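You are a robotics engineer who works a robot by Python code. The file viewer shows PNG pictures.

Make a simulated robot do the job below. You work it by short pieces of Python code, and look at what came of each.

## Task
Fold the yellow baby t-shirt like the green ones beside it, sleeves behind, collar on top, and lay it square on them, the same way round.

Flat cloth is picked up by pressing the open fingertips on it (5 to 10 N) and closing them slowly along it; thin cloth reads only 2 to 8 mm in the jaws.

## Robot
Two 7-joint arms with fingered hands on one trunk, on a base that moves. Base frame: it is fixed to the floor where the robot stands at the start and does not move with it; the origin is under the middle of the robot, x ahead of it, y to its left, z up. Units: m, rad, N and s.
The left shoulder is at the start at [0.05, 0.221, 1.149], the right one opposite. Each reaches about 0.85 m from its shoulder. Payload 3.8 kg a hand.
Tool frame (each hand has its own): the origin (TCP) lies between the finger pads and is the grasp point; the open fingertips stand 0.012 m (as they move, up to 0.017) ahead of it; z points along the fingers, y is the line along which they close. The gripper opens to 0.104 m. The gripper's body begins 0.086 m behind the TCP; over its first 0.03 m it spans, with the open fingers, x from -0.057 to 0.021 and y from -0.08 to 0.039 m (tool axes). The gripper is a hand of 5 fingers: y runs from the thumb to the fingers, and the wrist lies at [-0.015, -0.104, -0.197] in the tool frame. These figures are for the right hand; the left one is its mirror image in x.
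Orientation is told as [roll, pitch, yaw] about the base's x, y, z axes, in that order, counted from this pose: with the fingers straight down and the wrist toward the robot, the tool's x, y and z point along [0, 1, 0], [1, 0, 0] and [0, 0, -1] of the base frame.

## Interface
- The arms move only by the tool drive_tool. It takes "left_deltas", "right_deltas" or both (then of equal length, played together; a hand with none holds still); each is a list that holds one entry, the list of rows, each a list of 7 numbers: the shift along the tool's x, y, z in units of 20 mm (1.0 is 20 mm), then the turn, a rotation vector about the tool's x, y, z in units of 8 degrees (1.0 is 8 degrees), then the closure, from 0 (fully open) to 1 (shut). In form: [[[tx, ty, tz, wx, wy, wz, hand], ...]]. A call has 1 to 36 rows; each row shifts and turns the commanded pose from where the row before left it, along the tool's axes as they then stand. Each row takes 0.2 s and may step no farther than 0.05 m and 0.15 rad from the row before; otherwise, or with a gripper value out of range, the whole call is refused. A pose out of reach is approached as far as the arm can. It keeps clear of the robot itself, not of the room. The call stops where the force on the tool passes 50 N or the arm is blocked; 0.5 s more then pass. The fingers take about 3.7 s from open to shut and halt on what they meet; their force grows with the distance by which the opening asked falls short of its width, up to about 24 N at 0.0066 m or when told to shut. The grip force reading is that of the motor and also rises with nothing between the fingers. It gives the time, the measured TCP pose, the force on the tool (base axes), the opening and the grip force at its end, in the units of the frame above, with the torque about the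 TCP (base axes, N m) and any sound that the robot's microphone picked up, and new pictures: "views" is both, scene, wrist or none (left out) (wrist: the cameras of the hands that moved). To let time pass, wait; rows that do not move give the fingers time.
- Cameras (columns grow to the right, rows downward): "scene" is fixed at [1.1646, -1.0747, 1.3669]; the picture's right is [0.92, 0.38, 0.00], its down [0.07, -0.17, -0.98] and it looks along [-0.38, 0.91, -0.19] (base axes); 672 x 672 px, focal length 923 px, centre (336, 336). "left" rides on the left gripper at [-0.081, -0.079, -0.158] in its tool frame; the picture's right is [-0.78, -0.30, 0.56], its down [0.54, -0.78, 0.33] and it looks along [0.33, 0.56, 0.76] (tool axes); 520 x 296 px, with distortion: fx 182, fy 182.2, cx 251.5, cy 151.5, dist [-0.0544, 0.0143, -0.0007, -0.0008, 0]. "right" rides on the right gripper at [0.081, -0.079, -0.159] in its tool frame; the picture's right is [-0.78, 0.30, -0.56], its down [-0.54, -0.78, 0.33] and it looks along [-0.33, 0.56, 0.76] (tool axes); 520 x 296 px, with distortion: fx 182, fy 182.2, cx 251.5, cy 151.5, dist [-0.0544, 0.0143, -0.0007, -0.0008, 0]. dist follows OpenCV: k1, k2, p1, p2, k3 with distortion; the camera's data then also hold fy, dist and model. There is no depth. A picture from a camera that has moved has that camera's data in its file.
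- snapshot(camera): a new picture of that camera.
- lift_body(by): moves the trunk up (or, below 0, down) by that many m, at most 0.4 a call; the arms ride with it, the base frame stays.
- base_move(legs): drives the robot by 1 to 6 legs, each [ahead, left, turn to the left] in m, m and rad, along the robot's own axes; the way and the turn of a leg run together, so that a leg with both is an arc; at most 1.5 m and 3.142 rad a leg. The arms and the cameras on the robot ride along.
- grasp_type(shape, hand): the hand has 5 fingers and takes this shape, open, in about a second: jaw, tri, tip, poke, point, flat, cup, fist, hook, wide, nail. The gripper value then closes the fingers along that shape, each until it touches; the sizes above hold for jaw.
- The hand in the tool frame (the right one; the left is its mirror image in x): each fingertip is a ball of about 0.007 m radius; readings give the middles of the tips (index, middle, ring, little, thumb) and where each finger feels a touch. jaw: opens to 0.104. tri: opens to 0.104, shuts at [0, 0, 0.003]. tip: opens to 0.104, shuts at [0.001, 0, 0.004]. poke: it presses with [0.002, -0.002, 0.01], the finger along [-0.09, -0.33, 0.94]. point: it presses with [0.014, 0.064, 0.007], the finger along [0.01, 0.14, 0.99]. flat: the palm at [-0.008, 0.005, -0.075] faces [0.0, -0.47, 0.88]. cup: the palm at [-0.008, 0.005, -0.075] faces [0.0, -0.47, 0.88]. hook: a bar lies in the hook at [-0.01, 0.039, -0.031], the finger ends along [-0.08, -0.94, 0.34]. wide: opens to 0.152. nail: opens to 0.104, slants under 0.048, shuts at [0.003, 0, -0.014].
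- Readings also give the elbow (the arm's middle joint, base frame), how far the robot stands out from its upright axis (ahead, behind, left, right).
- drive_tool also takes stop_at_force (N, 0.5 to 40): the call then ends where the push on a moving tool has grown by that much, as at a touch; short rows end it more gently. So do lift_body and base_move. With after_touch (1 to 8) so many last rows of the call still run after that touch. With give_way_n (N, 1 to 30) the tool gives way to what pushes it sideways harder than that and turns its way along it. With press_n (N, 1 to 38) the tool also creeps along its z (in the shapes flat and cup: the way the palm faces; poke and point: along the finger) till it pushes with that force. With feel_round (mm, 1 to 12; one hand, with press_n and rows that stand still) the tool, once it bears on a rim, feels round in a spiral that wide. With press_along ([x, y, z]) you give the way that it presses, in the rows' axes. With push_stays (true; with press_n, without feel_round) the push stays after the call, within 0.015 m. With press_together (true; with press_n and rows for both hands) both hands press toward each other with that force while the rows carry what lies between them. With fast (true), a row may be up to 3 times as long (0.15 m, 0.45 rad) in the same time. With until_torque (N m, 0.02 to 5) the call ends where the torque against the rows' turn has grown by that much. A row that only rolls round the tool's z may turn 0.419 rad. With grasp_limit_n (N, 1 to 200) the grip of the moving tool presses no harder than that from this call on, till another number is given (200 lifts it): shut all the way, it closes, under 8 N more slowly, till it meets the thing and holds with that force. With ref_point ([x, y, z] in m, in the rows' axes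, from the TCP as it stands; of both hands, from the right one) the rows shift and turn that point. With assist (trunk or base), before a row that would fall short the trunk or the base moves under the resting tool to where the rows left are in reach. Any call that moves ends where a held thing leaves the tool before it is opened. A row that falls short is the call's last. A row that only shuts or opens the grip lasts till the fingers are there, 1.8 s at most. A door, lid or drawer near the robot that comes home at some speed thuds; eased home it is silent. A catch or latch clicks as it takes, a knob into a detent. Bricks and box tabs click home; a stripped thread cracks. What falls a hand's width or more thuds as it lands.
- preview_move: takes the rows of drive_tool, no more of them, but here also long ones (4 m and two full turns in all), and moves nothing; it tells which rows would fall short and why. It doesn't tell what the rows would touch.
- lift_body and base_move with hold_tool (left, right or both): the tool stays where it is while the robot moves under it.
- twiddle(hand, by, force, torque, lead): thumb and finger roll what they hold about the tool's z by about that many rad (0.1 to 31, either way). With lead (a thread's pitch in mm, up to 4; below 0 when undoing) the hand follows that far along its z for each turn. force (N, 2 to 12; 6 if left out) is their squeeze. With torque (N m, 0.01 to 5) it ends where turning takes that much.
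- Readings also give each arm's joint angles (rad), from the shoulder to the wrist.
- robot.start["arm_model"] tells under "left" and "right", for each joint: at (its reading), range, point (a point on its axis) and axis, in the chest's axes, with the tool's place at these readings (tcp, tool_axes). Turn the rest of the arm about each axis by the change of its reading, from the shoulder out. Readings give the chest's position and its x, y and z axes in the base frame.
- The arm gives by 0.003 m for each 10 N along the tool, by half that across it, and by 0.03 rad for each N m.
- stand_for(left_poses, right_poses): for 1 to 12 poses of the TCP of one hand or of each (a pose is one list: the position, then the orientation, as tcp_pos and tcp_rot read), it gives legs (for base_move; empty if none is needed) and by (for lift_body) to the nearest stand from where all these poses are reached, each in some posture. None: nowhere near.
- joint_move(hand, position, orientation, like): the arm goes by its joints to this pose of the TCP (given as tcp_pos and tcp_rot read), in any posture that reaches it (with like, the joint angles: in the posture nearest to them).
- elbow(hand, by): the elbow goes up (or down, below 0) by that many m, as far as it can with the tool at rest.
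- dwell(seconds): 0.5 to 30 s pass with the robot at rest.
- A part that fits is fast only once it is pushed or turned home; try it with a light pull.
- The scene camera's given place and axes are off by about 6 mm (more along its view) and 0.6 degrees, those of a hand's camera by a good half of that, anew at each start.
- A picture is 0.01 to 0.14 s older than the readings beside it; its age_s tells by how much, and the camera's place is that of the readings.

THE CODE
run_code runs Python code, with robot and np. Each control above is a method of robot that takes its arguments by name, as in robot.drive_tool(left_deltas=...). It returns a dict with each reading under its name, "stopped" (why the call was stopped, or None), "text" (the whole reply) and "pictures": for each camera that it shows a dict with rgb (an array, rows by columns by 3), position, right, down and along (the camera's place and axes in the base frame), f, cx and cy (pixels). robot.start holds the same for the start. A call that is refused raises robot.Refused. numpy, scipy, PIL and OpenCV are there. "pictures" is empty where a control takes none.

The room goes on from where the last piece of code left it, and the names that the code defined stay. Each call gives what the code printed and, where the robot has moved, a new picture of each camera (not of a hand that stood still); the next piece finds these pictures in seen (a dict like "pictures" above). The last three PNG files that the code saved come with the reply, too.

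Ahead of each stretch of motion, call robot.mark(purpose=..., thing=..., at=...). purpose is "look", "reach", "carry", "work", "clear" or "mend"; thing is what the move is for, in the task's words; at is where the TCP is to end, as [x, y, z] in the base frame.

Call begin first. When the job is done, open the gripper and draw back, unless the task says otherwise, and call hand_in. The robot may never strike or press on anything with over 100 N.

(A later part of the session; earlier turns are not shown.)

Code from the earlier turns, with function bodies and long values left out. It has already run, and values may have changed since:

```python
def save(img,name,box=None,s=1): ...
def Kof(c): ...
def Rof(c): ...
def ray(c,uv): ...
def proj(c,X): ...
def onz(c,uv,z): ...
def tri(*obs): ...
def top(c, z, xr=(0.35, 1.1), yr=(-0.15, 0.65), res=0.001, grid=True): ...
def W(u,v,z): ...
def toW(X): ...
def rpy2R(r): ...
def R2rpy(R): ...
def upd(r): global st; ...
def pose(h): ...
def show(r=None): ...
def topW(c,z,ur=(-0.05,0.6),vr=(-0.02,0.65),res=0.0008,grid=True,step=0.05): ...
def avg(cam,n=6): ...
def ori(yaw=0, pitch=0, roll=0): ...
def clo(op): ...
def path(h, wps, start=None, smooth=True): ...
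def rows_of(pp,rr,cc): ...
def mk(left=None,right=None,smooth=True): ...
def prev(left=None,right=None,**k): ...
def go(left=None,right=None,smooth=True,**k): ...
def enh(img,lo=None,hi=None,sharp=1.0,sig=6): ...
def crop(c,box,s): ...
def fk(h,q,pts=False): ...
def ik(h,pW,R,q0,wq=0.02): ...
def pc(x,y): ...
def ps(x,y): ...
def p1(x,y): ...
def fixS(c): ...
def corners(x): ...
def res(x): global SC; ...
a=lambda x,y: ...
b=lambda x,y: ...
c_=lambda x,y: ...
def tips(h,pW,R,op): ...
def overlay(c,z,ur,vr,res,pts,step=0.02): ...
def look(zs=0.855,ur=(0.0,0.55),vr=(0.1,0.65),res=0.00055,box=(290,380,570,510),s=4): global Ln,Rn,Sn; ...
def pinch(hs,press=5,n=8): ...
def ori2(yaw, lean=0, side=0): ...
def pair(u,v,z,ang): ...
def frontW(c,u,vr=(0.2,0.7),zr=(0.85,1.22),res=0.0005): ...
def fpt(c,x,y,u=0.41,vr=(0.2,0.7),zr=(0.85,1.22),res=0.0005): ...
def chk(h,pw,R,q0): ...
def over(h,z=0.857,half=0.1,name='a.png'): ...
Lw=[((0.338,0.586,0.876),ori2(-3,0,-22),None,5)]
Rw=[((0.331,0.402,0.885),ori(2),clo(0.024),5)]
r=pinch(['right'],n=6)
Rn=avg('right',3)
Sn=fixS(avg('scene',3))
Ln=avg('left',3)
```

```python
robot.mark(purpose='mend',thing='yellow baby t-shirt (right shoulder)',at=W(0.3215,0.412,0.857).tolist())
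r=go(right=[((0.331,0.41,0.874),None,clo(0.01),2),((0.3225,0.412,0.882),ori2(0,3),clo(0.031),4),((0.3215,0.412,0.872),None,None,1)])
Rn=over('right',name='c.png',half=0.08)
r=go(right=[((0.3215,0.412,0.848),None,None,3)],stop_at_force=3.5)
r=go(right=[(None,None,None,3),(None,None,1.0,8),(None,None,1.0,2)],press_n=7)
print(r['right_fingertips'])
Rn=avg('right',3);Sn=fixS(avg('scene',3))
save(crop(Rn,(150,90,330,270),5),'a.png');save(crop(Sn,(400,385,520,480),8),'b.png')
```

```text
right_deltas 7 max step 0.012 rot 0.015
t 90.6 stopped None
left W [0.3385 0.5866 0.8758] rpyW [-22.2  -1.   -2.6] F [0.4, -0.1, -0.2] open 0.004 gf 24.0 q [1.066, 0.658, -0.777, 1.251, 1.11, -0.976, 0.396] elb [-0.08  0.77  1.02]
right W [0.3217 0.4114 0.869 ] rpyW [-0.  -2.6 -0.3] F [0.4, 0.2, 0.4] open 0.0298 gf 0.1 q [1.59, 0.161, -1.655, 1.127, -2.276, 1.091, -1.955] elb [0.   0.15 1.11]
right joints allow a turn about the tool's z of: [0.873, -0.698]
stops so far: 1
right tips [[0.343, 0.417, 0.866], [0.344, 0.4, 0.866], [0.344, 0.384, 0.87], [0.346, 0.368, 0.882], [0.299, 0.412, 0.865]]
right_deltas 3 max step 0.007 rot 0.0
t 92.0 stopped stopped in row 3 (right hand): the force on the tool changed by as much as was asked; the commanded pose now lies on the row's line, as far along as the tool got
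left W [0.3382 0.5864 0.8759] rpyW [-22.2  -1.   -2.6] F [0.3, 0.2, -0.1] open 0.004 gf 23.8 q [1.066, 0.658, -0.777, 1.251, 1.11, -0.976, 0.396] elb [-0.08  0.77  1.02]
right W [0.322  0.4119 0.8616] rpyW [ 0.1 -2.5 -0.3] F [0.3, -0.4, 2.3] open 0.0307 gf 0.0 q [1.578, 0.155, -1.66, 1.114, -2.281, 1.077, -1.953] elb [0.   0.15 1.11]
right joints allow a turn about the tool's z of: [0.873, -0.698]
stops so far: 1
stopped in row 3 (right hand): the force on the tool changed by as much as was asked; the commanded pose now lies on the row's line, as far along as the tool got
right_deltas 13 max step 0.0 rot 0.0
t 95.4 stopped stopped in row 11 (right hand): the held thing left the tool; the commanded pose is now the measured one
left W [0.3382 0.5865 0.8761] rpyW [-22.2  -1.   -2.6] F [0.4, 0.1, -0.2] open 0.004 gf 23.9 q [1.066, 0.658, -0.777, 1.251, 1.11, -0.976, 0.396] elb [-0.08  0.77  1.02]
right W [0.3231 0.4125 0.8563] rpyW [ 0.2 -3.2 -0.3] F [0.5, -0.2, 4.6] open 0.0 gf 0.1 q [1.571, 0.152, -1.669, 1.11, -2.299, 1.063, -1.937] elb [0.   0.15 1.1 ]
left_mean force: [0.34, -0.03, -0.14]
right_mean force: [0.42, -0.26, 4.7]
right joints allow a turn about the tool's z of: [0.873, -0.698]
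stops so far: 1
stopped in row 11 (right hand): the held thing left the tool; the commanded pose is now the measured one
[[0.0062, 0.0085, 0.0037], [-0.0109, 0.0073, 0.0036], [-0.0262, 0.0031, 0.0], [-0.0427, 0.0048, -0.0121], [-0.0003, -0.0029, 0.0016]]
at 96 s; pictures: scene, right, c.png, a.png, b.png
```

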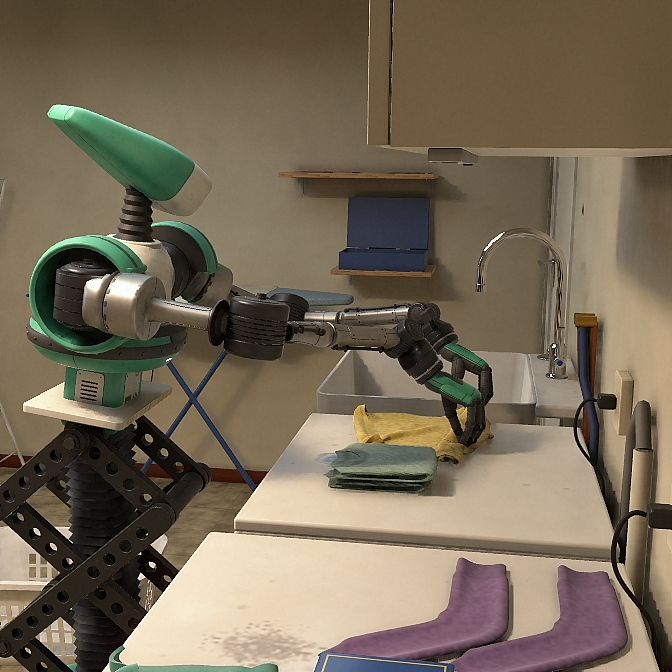

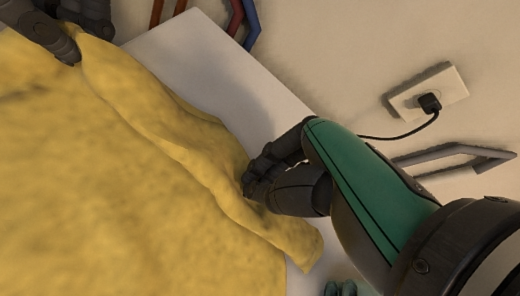

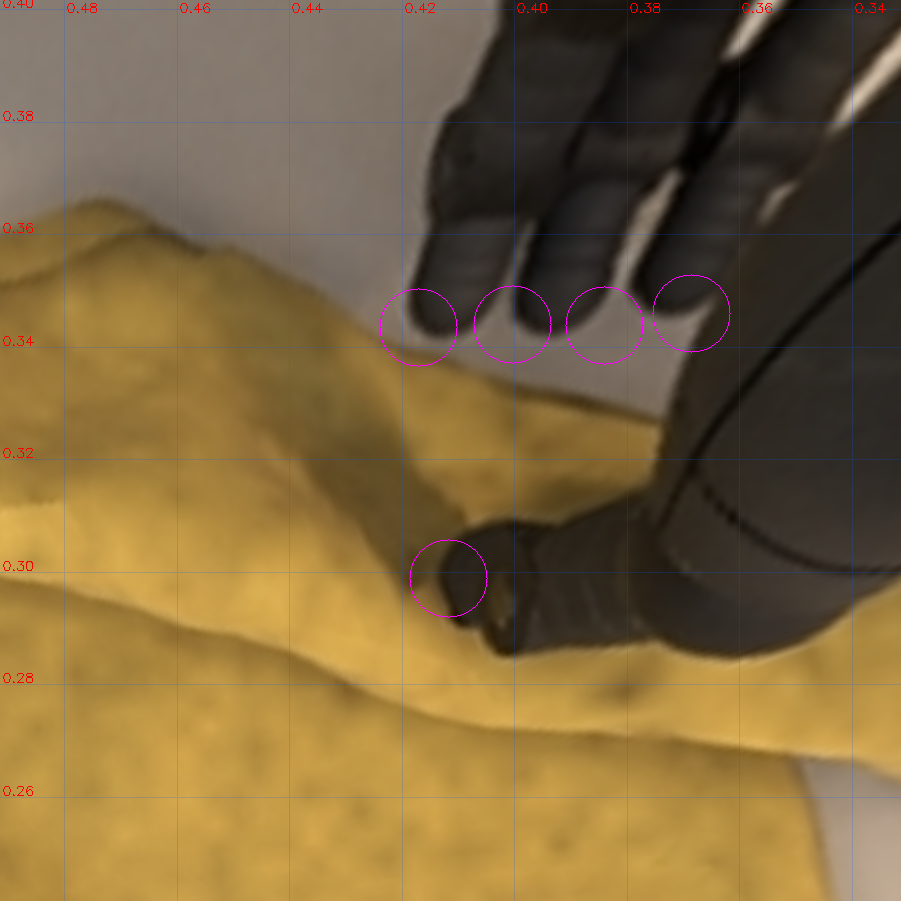

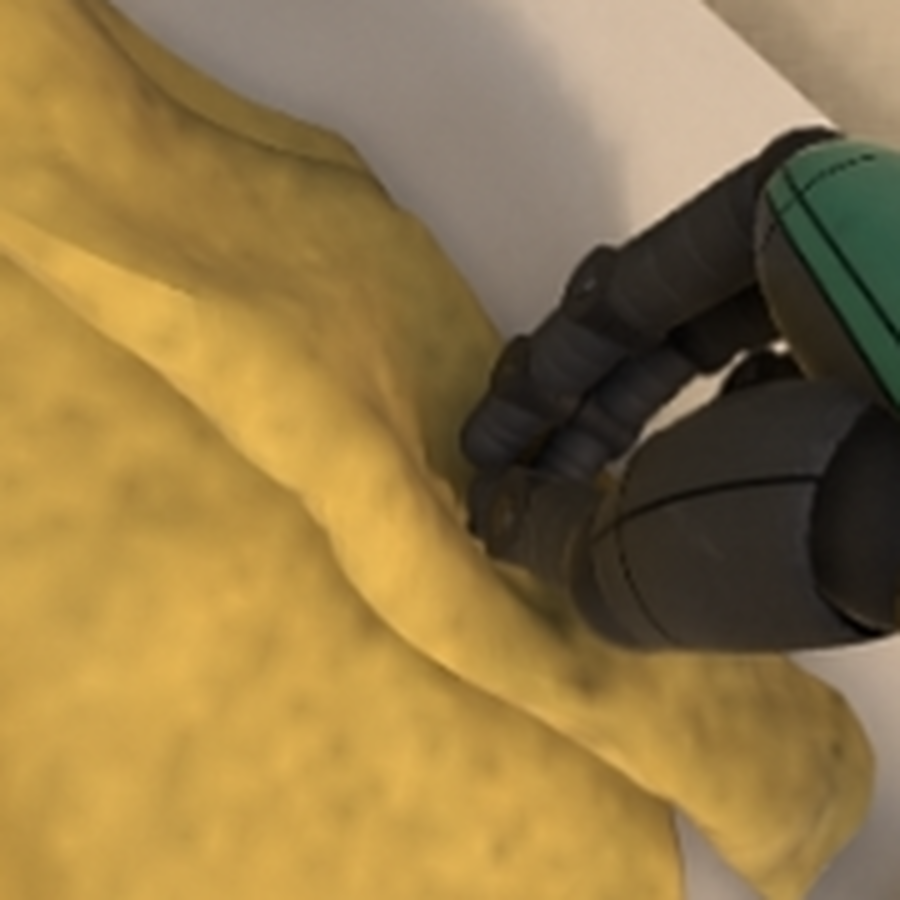

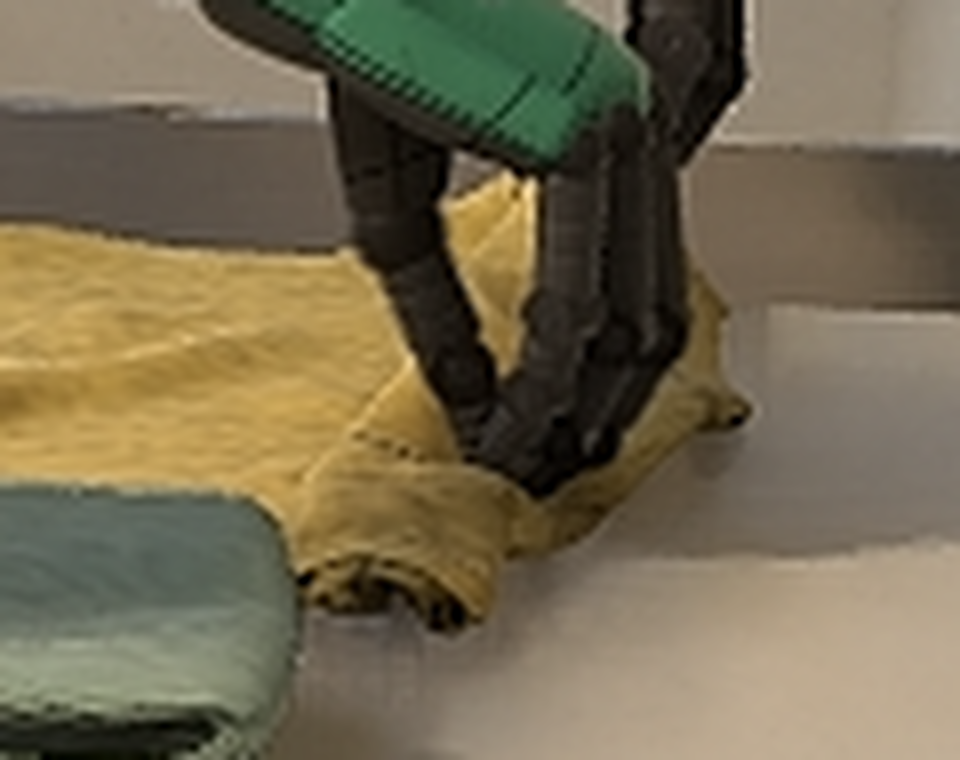

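```python
r=go(right=[((0.324,0.4125,0.875),None,clo(0.008),2),((0.328,0.414,0.89),ori2(0,0),clo(0.036),5)])
Rn=over('right',name='a.png',half=0.08);Sn=fixS(avg('scene',3));Ln=avg('left',3)
save(crop(Sn,(400,385,520,480),8),'b.png');save(topW(Ln,0.857,(0.2,0.42),(0.3,0.62),0.0003,step=0.02),'c.png')
```

```text
right_deltas 7 max step 0.011 rot 0.011
t 97.7 stopped None
left W [0.3384 0.5866 0.8759] rpyW [-22.2  -1.   -2.6] F [0.4, 0.2, -0.1] open 0.004 gf 24.0 q [1.066, 0.658, -0.777, 1.251, 1.11, -0.976, 0.396] elb [-0.08  0.77  1.02]
right W [0.3281 0.4134 0.8874] rpyW [0.  0.4 0.2] F [0.3, -0.4, 0.2] open 0.0345 gf 0.1 q [1.616, 0.122, -1.618, 1.035, -2.175, 1.114, -2.07] elb [0.   0.16 1.12]
right joints allow a turn about the tool's z of: [0.698, -0.524]
stops so far: 1
right tips [[0.353, 0.419, 0.883], [0.353, 0.402, 0.883], [0.353, 0.384, 0.888], [0.355, 0.372, 0.899], [0.302, 0.414, 0.884]]
at 98 s; pictures: scene, right, a.png, b.png, c.png
```

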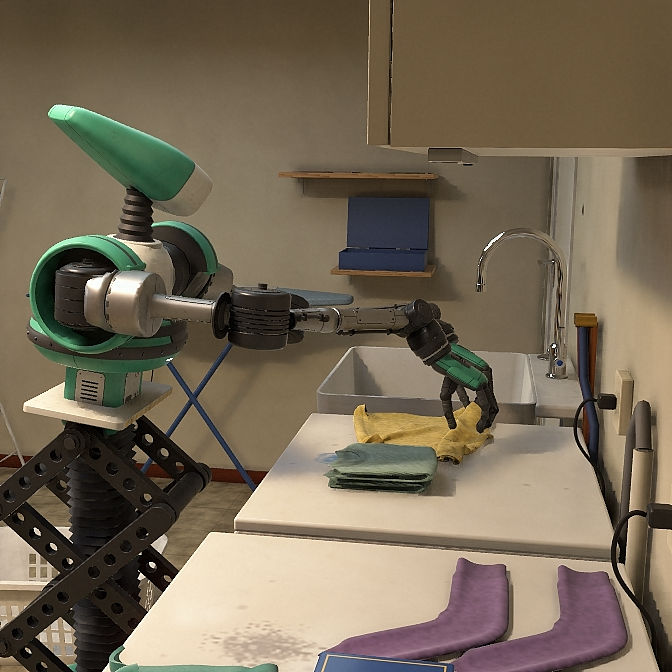

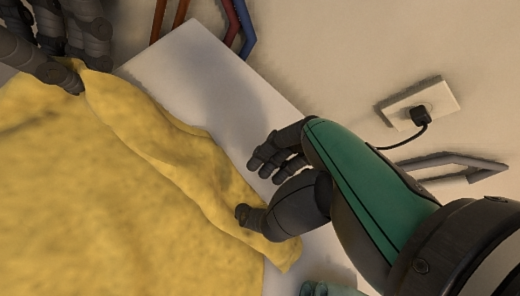

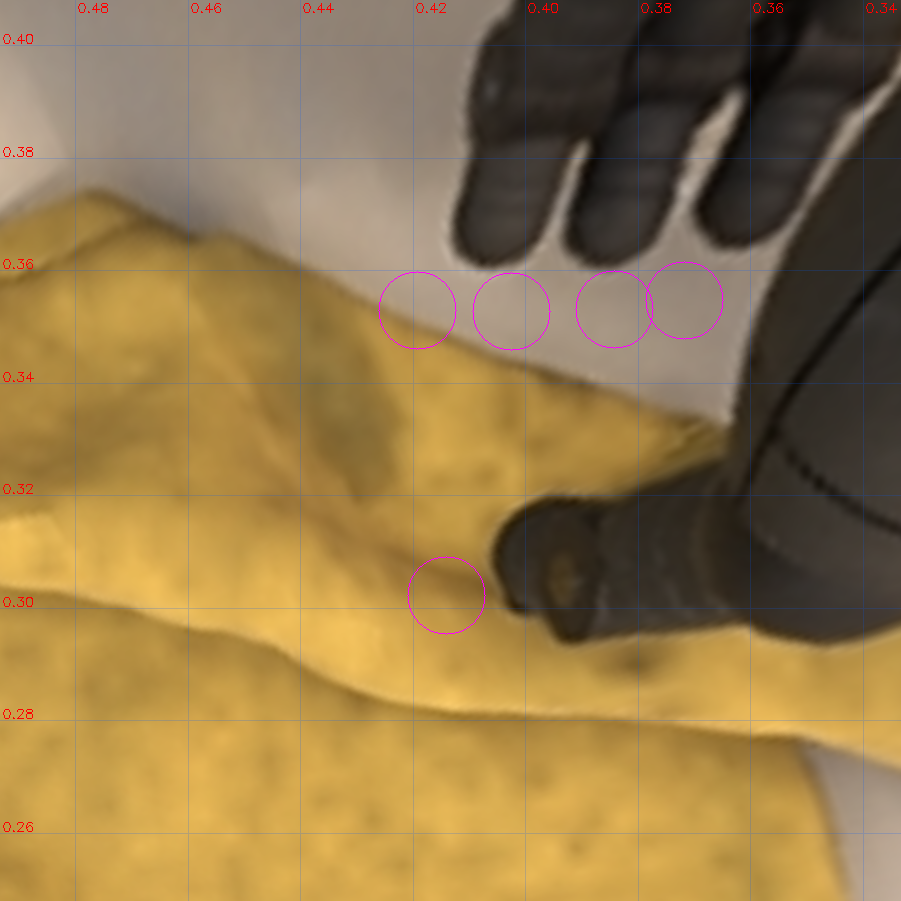

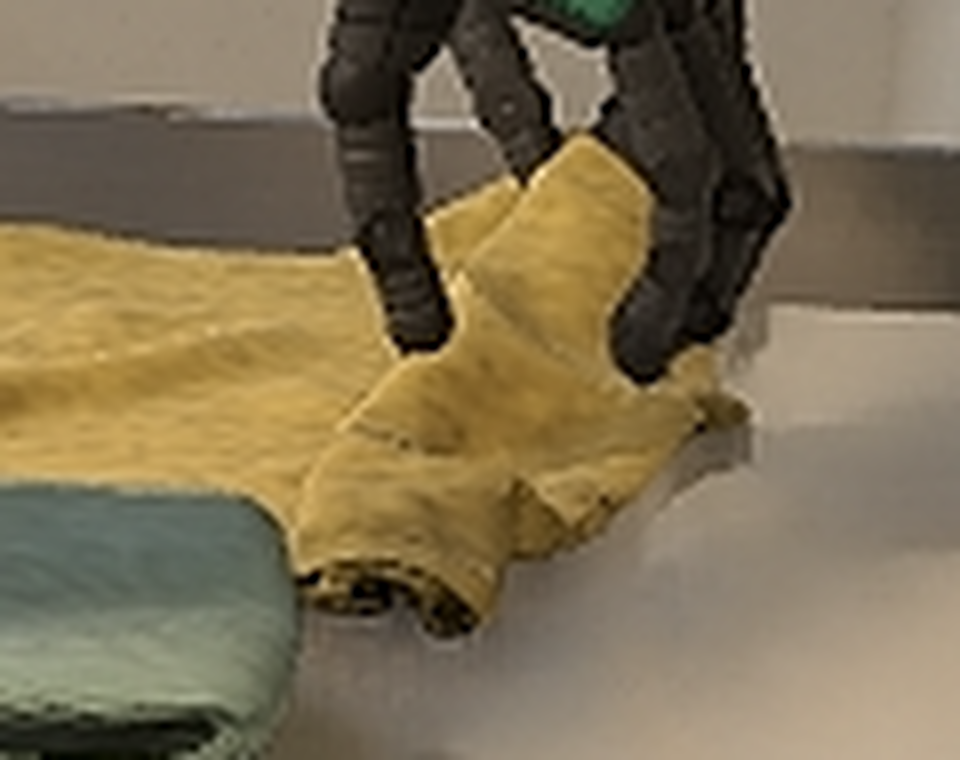

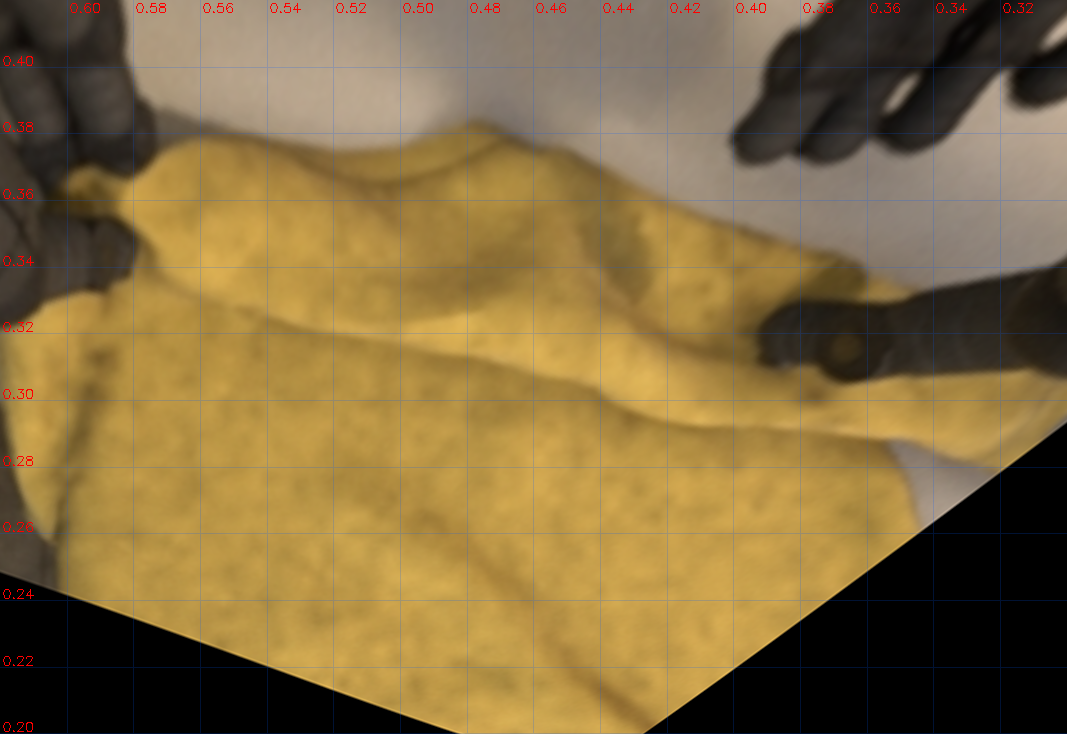

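```python
Rw=[((0.3185,0.4145,0.872),ori2(-4,-2),clo(0.031),3)]
r=prev(right=Rw+[((0.3185,0.4145,0.855),None,None,2)])
if 'every row is in reach' in r['text']:
    r=go(right=Rw)
    r=go(right=[((0.3185,0.4145,0.848),None,None,3)],stop_at_force=3.5)
    r=go(right=[(None,None,None,4)],press_n=7,push_stays=True)
    print(r['right_fingertips'],r['right_moment'])
    Rn=over('right',name='c.png',half=0.08,z=0.852);Sn=fixS(avg('scene',3));save(crop(Sn,(400,385,520,480),8),'b.png')
```

```text
right_deltas 5 max step 0.009 rot 0.026
every row is in reach
right fingertips at the last pose, as now bent (base frame): [[0.789, 0.564, 0.85], [0.792, 0.547, 0.85], [0.795, 0.53, 0.854], [0.799, 0.516, 0.866], [0.74, 0.55, 0.853]]
right_deltas 3 max step 0.006 rot 0.026
t 98.8 stopped None
left W [0.3384 0.5866 0.8759] rpyW [-22.2  -1.   -2.6] F [0.3, 0.2, -0.1] open 0.004 gf 23.6 q [1.066, 0.658, -0.777, 1.251, 1.11, -0.976, 0.396] elb [-0.08  0.77  1.02]
right W [0.3183 0.4153 0.8724] rpyW [-0.2  1.8 -4.1] F [0.2, 0.1, 0.2] open 0.0313 gf 0.1 q [1.599, 0.099, -1.634, 1.03, -2.19, 1.157, -1.983] elb [0.   0.16 1.11]
right joints allow a turn about the tool's z of: [0.698, -0.698]
stops so far: 1
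right_deltas 3 max step 0.008 rot 0.0
t 100.2 stopped stopped in row 3 (right hand): the force on the tool changed by as much as was asked; the commanded pose now lies on the row's line, as far along as the tool got
left W [0.3384 0.5865 0.8757] rpyW [-22.2  -1.   -2.6] F [0.1, -0.1, 0.1] open 0.004 gf 24.1 q [1.066, 0.658, -0.777, 1.251, 1.11, -0.976, 0.396] elb [-0.08  0.77  1.02]
right W [0.319  0.4151 0.8597] rpyW [-0.2  1.9 -4.1] F [0.4, -0.3, 1.8] open 0.0316 gf 0.1 q [1.581, 0.093, -1.644, 1.011, -2.199, 1.136, -1.981] elb [0.   0.17 1.11]
right joints allow a turn about the tool's z of: [0.698, -0.698]
stops so far: 1
stopped in row 3 (right hand): the force on the tool changed by as much as was asked; the commanded pose now lies on the row's line, as far along as the tool got
right_deltas 4 max step 0.0 rot 0.0
t 101.4 stopped None
left W [0.3377 0.5865 0.8763] rpyW [-22.2  -1.   -2.6] F [0.5, 0.1, -0.3] open 0.004 gf 23.8 q [1.066, 0.658, -0.777, 1.25, 1.11, -0.976, 0.396] elb [-0.08  0.77  1.02]
right W [0.3183 0.4148 0.8594] rpyW [-0.1  1.9 -4.1] F [0.2, -0.2, 7.3] open 0.0293 gf 0.1 q [1.58, 0.093, -1.644, 1.009, -2.197, 1.133, -1.981] elb [0.   0.17 1.11]
left_mean force: [0.38, 0.01, -0.22]
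right_mean force: [0.13, -0.07, 5.39]
right_still pressing with: 7
right joints allow a turn about the tool's z of: [0.698, -0.698]
stops so far: 1
[[0.0063, 0.0231, 0.0035], [-0.0108, 0.0239, 0.0041], [-0.0281, 0.0233, -0.0001], [-0.0424, 0.025, -0.0125], [0.0003, -0.0233, 0.0031]] [-0.03, 0.25, 0.02]
right tips [[0.342, 0.419, 0.855], [0.341, 0.402, 0.855], [0.34, 0.385, 0.859], [0.341, 0.371, 0.871], [0.295, 0.417, 0.857]]
at 101 s; pictures: scene, right, c.png, b.png
```

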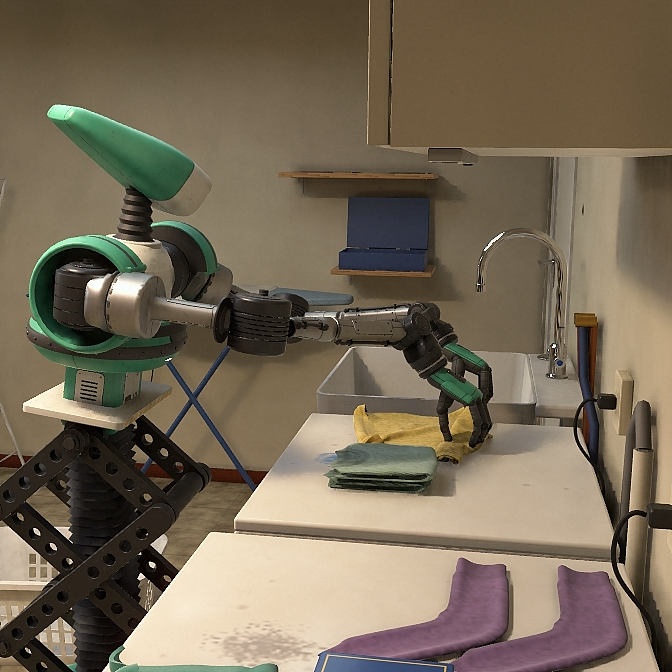

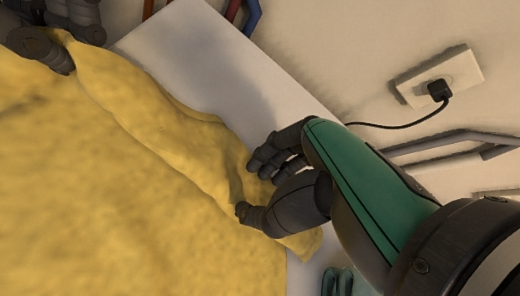

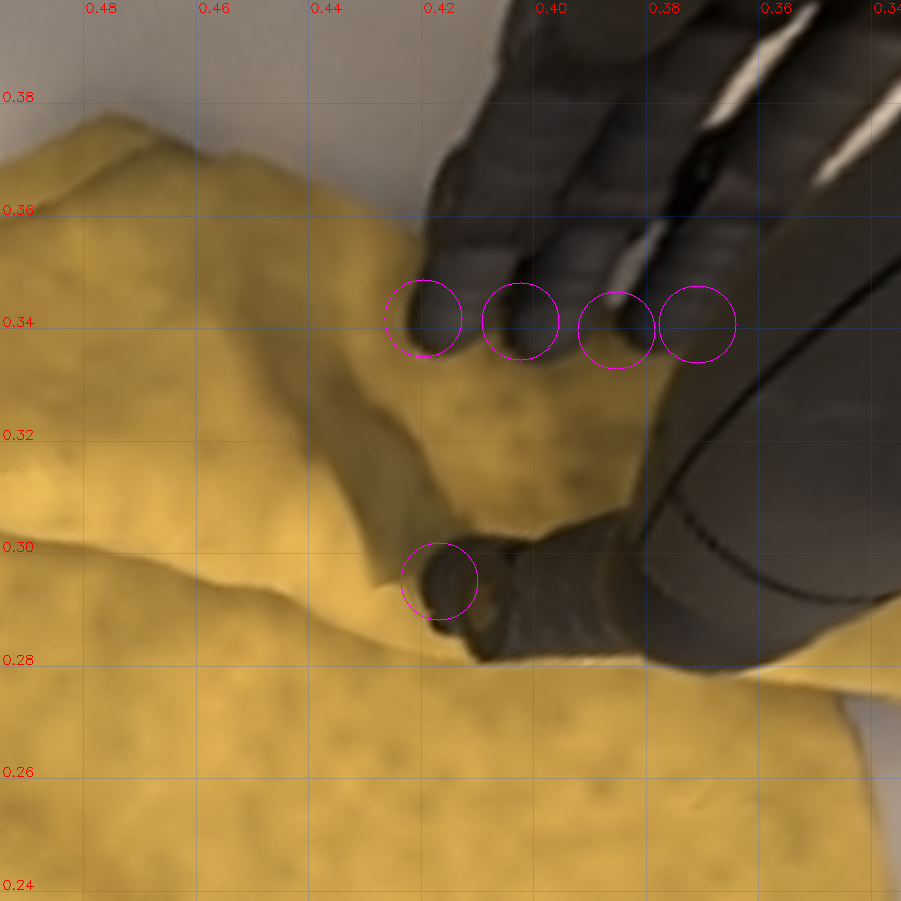

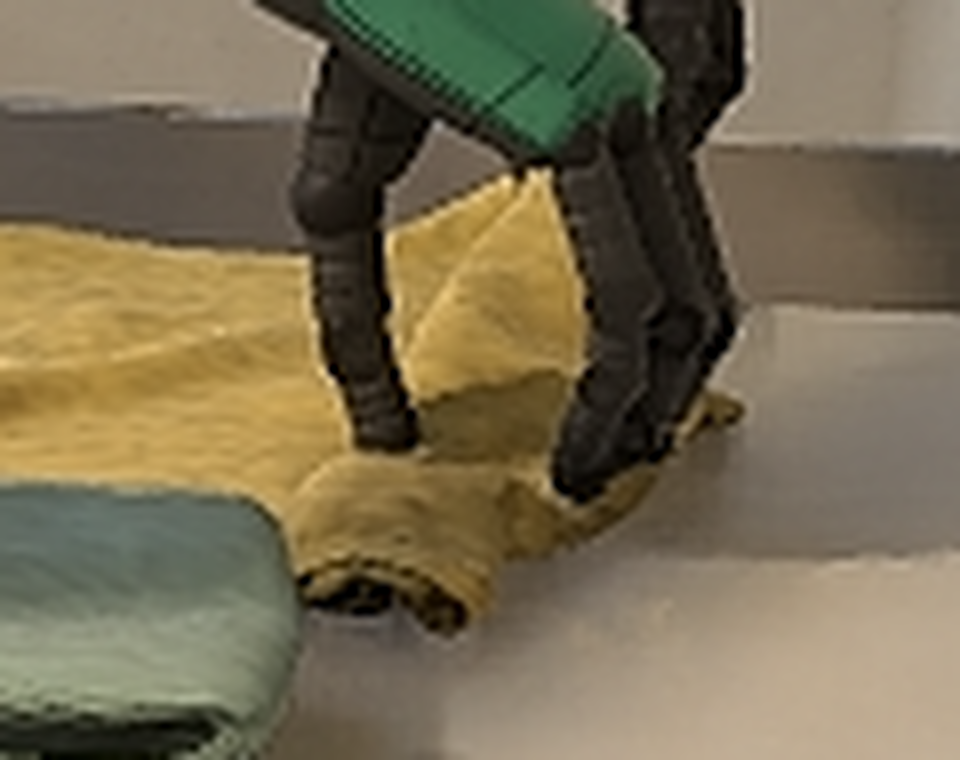

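```python
r=go(right=[(None,ori2(-4,-5),None,2),(None,None,None,3)],press_n=7,push_stays=True)
print(r['right_fingertips'],r['right_moment'])
```

```text
right_deltas 5 max step 0.0 rot 0.027
t 102.6 stopped None
left W [0.3379 0.5866 0.8763] rpyW [-22.2  -1.   -2.6] F [0.4, 0.2, -0.1] open 0.004 gf 24.4 q [1.066, 0.658, -0.777, 1.251, 1.11, -0.976, 0.396] elb [-0.08  0.77  1.02]
right W [0.3191 0.4146 0.8582] rpyW [-0.2  4.8 -4. ] F [1.2, 0.2, 6.2] open 0.0313 gf 0.1 q [1.576, 0.061, -1.623, 0.935, -2.142, 1.145, -2.051] elb [0.   0.17 1.11]
left_mean force: [0.37, 0.04, -0.19]
right_mean force: [1.02, 0.43, 6.01]
right_still pressing with: 7
right joints allow a turn about the tool's z of: [0.524, -0.698]
stops so far: 1
[[0.0059, 0.0216, 0.0039], [-0.0108, 0.0219, 0.0041], [-0.0281, 0.0233, -0.0001], [-0.0424, 0.025, -0.0125], [0.0, -0.0242, 0.0029]] [0.0, 0.05, 0.0]
at 103 s; pictures: scene
```

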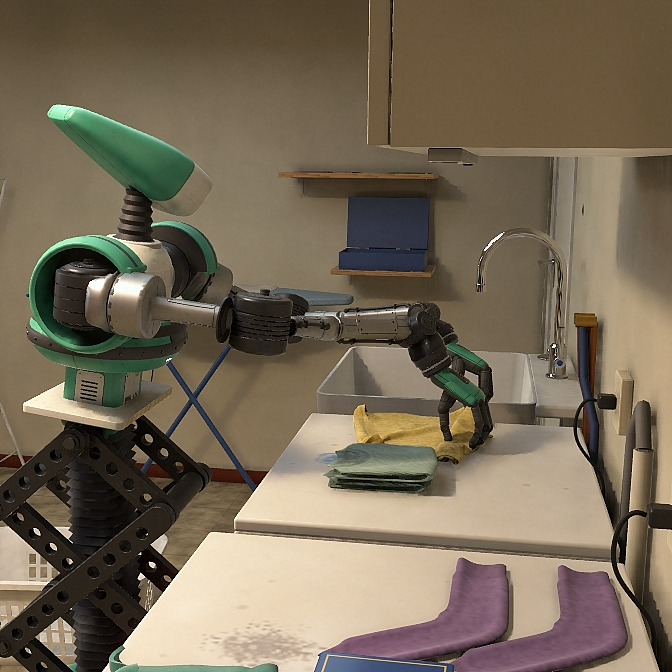

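```python
r=go(right=[(None,None,1.0,9),(None,None,1.0,2)],press_n=7)
print(r['right_fingertips'],r['right_moment'])
Rn=avg('right',3);Sn=fixS(avg('scene',3))
save(crop(Rn,(150,90,330,270),5),'a.png');save(crop(Sn,(400,385,520,480),8),'b.png')
```

```text
right_deltas 11 max step 0.0 rot 0.0
t 105.5 stopped None
left W [0.3375 0.5865 0.8767] rpyW [-22.2  -1.1  -2.6] F [0.3, 0.0, -0.2] open 0.004 gf 23.4 q [1.066, 0.658, -0.777, 1.251, 1.11, -0.976, 0.396] elb [-0.08  0.77  1.02]
right W [0.3187 0.4145 0.8579] rpyW [-0.1  4.6 -4. ] F [0.1, -1.8, 8.4] open 0.004 gf 23.4 q [1.574, 0.063, -1.625, 0.939, -2.145, 1.141, -2.047] elb [0.   0.17 1.11]
left_mean force: [0.42, 0.03, -0.2]
right_mean force: [0.49, -0.29, 7.1]
right joints allow a turn about the tool's z of: [0.524, -0.698]
stops so far: 1
[[0.0092, 0.0114, 0.0052], [-0.0115, 0.01, 0.0038], [-0.0284, 0.0035, -0.0005], [-0.0433, 0.0058, -0.0121], [0.0025, -0.0026, 0.001]] [0.08, -0.03, 0.0]
at 106 s; pictures: scene, right, a.png, b.png
```

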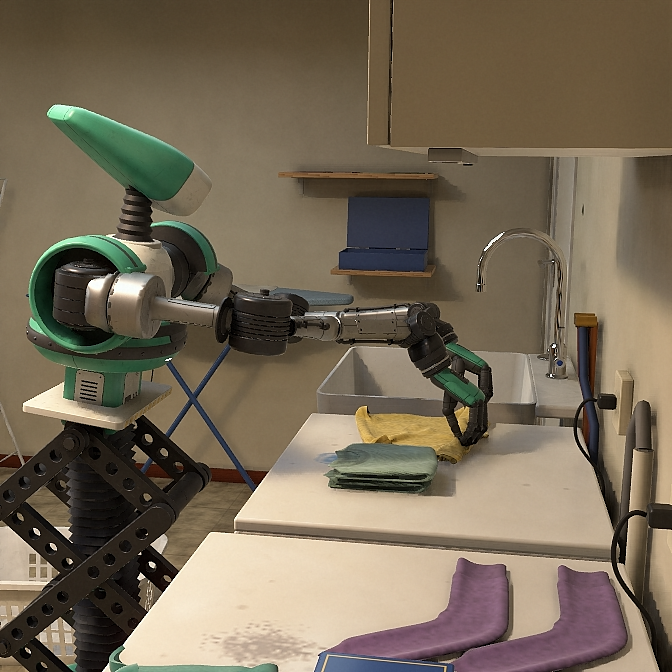

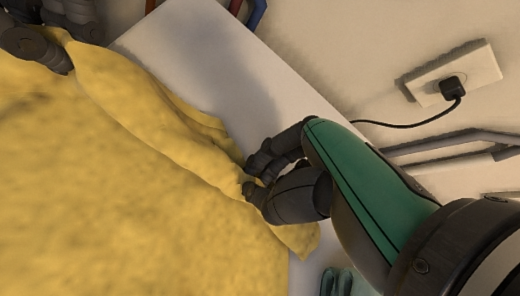

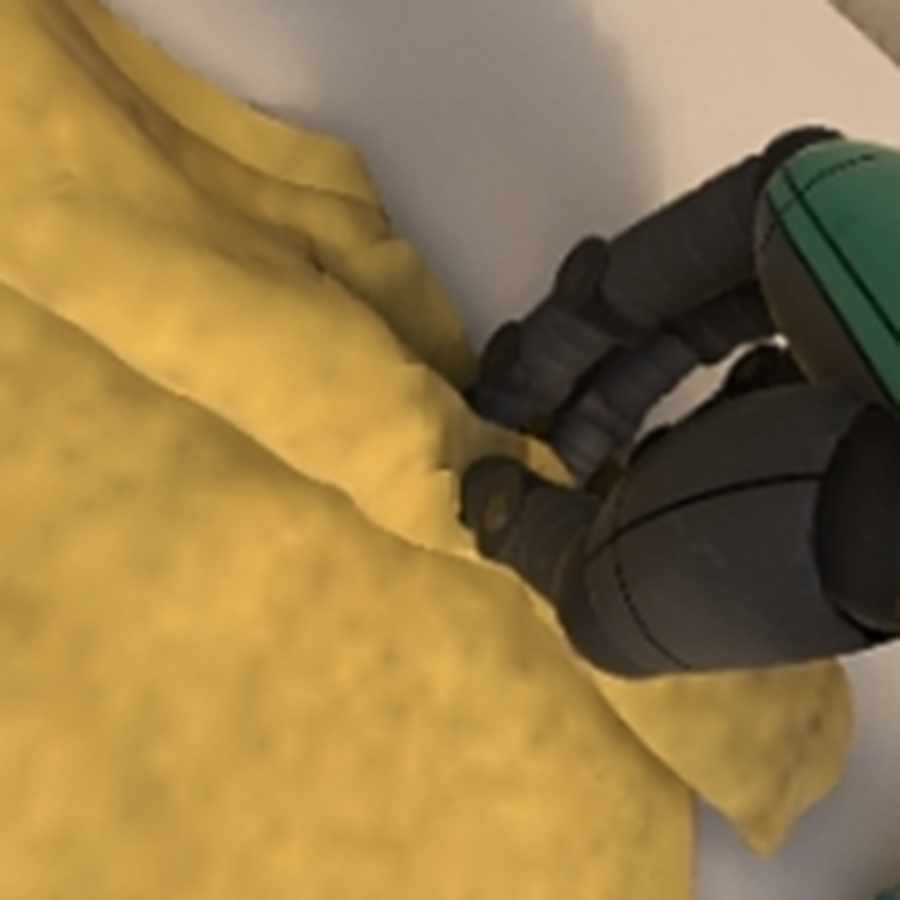

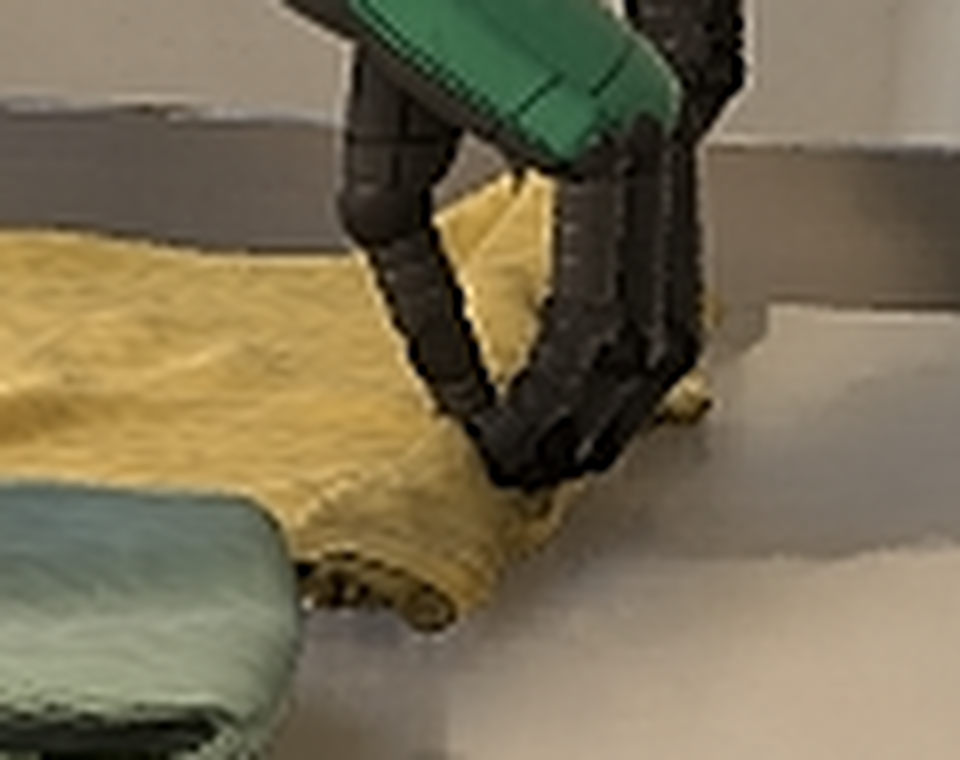

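```python
D=0.184
Lw=[((0.335,0.588,0.91),ori2(-3,0,-22),None,3),((0.26,0.565,1.04),ori2(-6,6,-20),None,6),((0.11,0.54,1.19),ori2(-10,12,-18),None,8)]
Rw=[((0.321,0.408,0.90),ori2(-3,-2,3),None,3),((0.256,0.381,1.035),ori2(4,6,12),None,6),((0.11,0.356,1.185),ori2(8,12,15),None,8)]
r=prev(Lw,Rw)
if 'every row is in reach' in r['text']:
    robot.mark(purpose='work',thing='yellow baby t-shirt (lift it by the shoulders to smooth it)',at=W(0.11,0.356,1.185).tolist())
    r=go(Lw,Rw)
    Ln=avg('left',3);Sn=fixS(avg('scene',3));Rn=avg('right',3)
    save(crop(Sn,(260,220,500,490),4),'a.png');save(frontW(Rn,0.105),'b.png');save(frontW(Ln,0.105),'c.png')
```

```text
left_deltas 17 max step 0.029 rot 0.02
right_deltas 17 max step 0.028 rot 0.04
every row is in reach
left fingertips at the last pose, as now bent (base frame): [[0.547, 0.623, 1.191], [0.541, 0.64, 1.187], [0.538, 0.656, 1.184], [0.536, 0.674, 1.191], [0.533, 0.628, 1.189]]
right fingertips at the last pose, as now bent (base frame): [[0.584, 0.466, 1.183], [0.59, 0.446, 1.178], [0.59, 0.428, 1.177], [0.595, 0.411, 1.185], [0.573, 0.454, 1.181]]
left_deltas 17 max step 0.029 rot 0.02
right_deltas 17 max step 0.028 rot 0.04
t 110.2 stopped None
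left W [0.1112 0.5392 1.1904] rpyW [-16.3 -14.3  -6. ] F [0.4, 0.0, -0.1] open 0.004 gf 23.8 q [1.368, 0.995, -0.476, 2.234, 1.288, -1.6, 0.97] elb [-0.12  0.84  1.12]
right W [0.1116 0.3582 1.1822] rpyW [ 13.2 -13.    4.6] F [0.4, 0.0, -0.4] open 0.0 gf 24.1 q [2.009, 0.759, -1.223, 2.149, -1.883, 1.496, -1.765] elb [-0.07 -0.02  1.23]
left joints allow a turn about the tool's z of: [3.491, -2.618]
right joints allow a turn about the tool's z of: [5.236, -0.873]
stops so far: 1
at 111 s; pictures: scene, right, left, a.png, b.png, c.png
```

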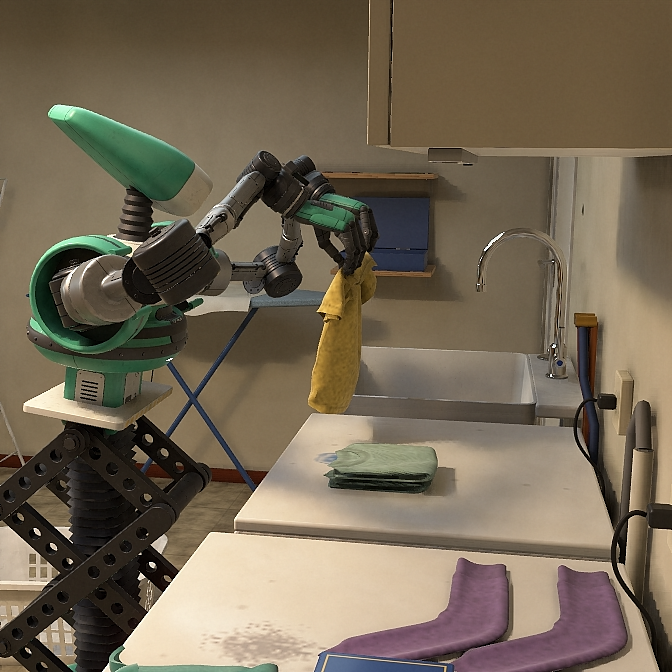

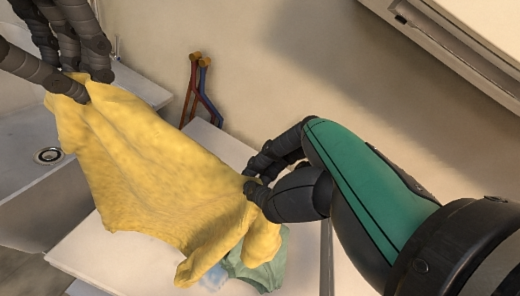

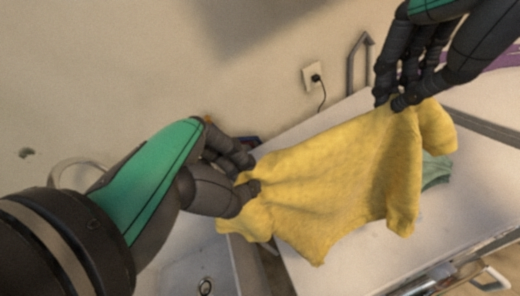

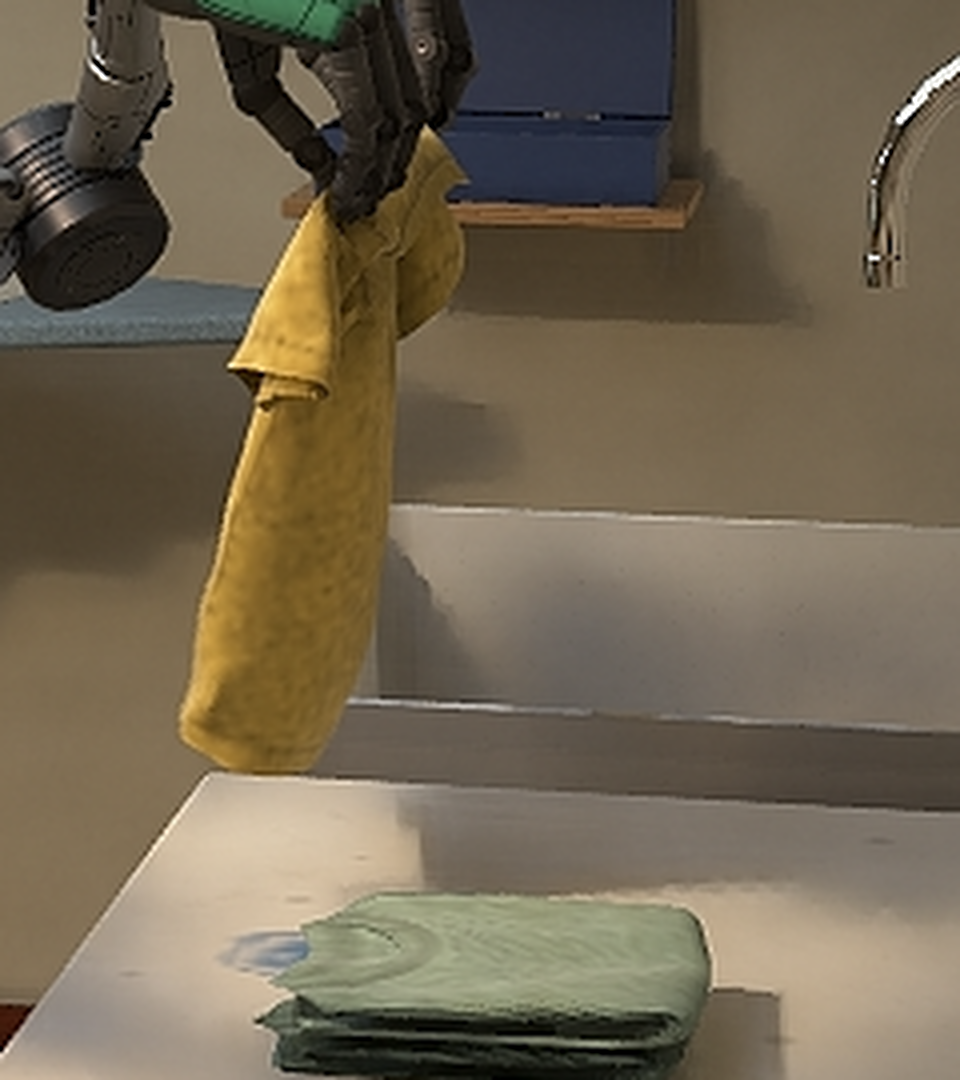

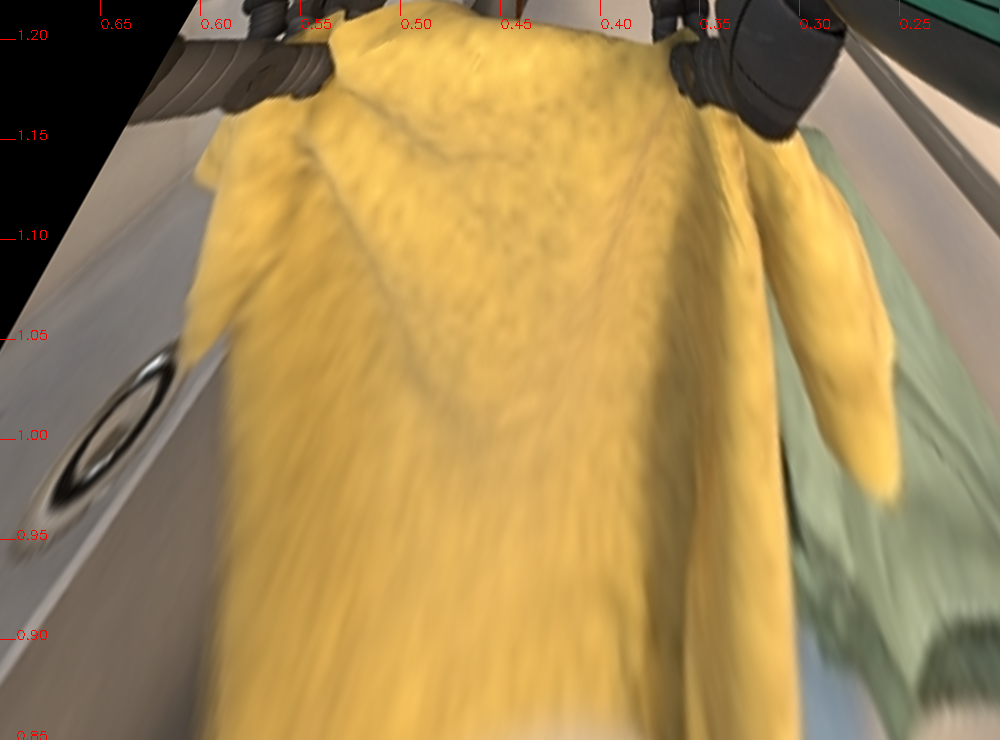

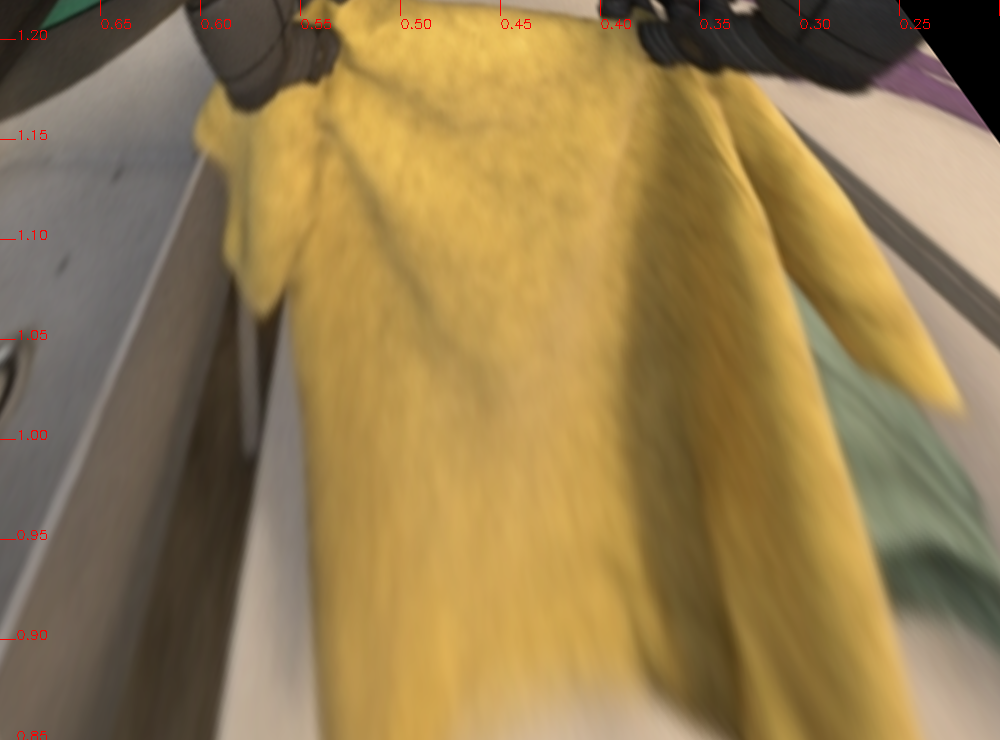

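```python
def two(u,vc,z,dz=0.0,du=0.0,D=0.184): return (u+du,vc+D/2,z+dz),(u,vc-D/2,z)
seq=[(two(0.04,0.462,1.155,0.012),ori2(-10,4,-18),ori2(8,6,15),5),
     (two(0.045,0.464,1.125,0.012),ori2(-10,4,-18),ori2(8,6,15),2),
     (two(0.10,0.465,1.07,0.01,0.003),ori2(-9,6,-18),ori2(7,6,14),4),
     (two(0.22,0.466,0.97,0.006,0.008),ori2(-6,4,-18),ori2(4,4,12),6)]
Lw=[(s[0][0],s[1],None,s[3]) for s in seq];Rw=[(s[0][1],s[2],None,s[3]) for s in seq]
r=prev(Lw,Rw)
if 'every row is in reach' in r['text']:
    robot.mark(purpose='carry',thing='yellow baby t-shirt (lay it flat, face down)',at=W(0.32,0.374,0.872).tolist())
    r=go(Lw,Rw)
    look(ur=(-0.03,0.42),vr=(0.2,0.68),res=0.00045,box=(280,340,520,500),s=4.5)
```

```text
left_deltas 17 max step 0.031 rot 0.028
right_deltas 17 max step 0.029 rot 0.019
every row is in reach
left fingertips at the last pose, as now bent (base frame): [[0.656, 0.668, 0.975], [0.65, 0.685, 0.971], [0.646, 0.7, 0.968], [0.645, 0.719, 0.975], [0.643, 0.671, 0.975]]
right fingertips at the last pose, as now bent (base frame): [[0.688, 0.503, 0.968], [0.689, 0.486, 0.965], [0.689, 0.467, 0.965], [0.695, 0.451, 0.974], [0.678, 0.494, 0.97]]
left_deltas 17 max step 0.031 rot 0.028
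right_deltas 17 max step 0.029 rot 0.019
t 116.8 stopped None
left W [0.2288 0.559  0.9754] rpyW [-17.5  -5.5  -4.5] F [0.3, -0.2, -0.2] open 0.004 gf 24.4 q [0.941, 0.915, -0.632, 1.93, 0.993, -1.208, 0.738] elb [-0.13  0.83  1.03]
right W [0.2214 0.3745 0.97  ] rpyW [11.8 -4.7  3.3] F [0.6, 0.0, -0.1] open 0.0 gf 24.1 q [1.682, 0.63, -1.529, 1.854, -2.22, 1.169, -1.792] elb [-0.04  0.01  1.14]
left joints allow a turn about the tool's z of: [3.142, -2.618]
right joints allow a turn about the tool's z of: [2.443, -0.698]
stops so far: 1
at 117 s; pictures: scene, right, left, a.png, b.png, c.png
```

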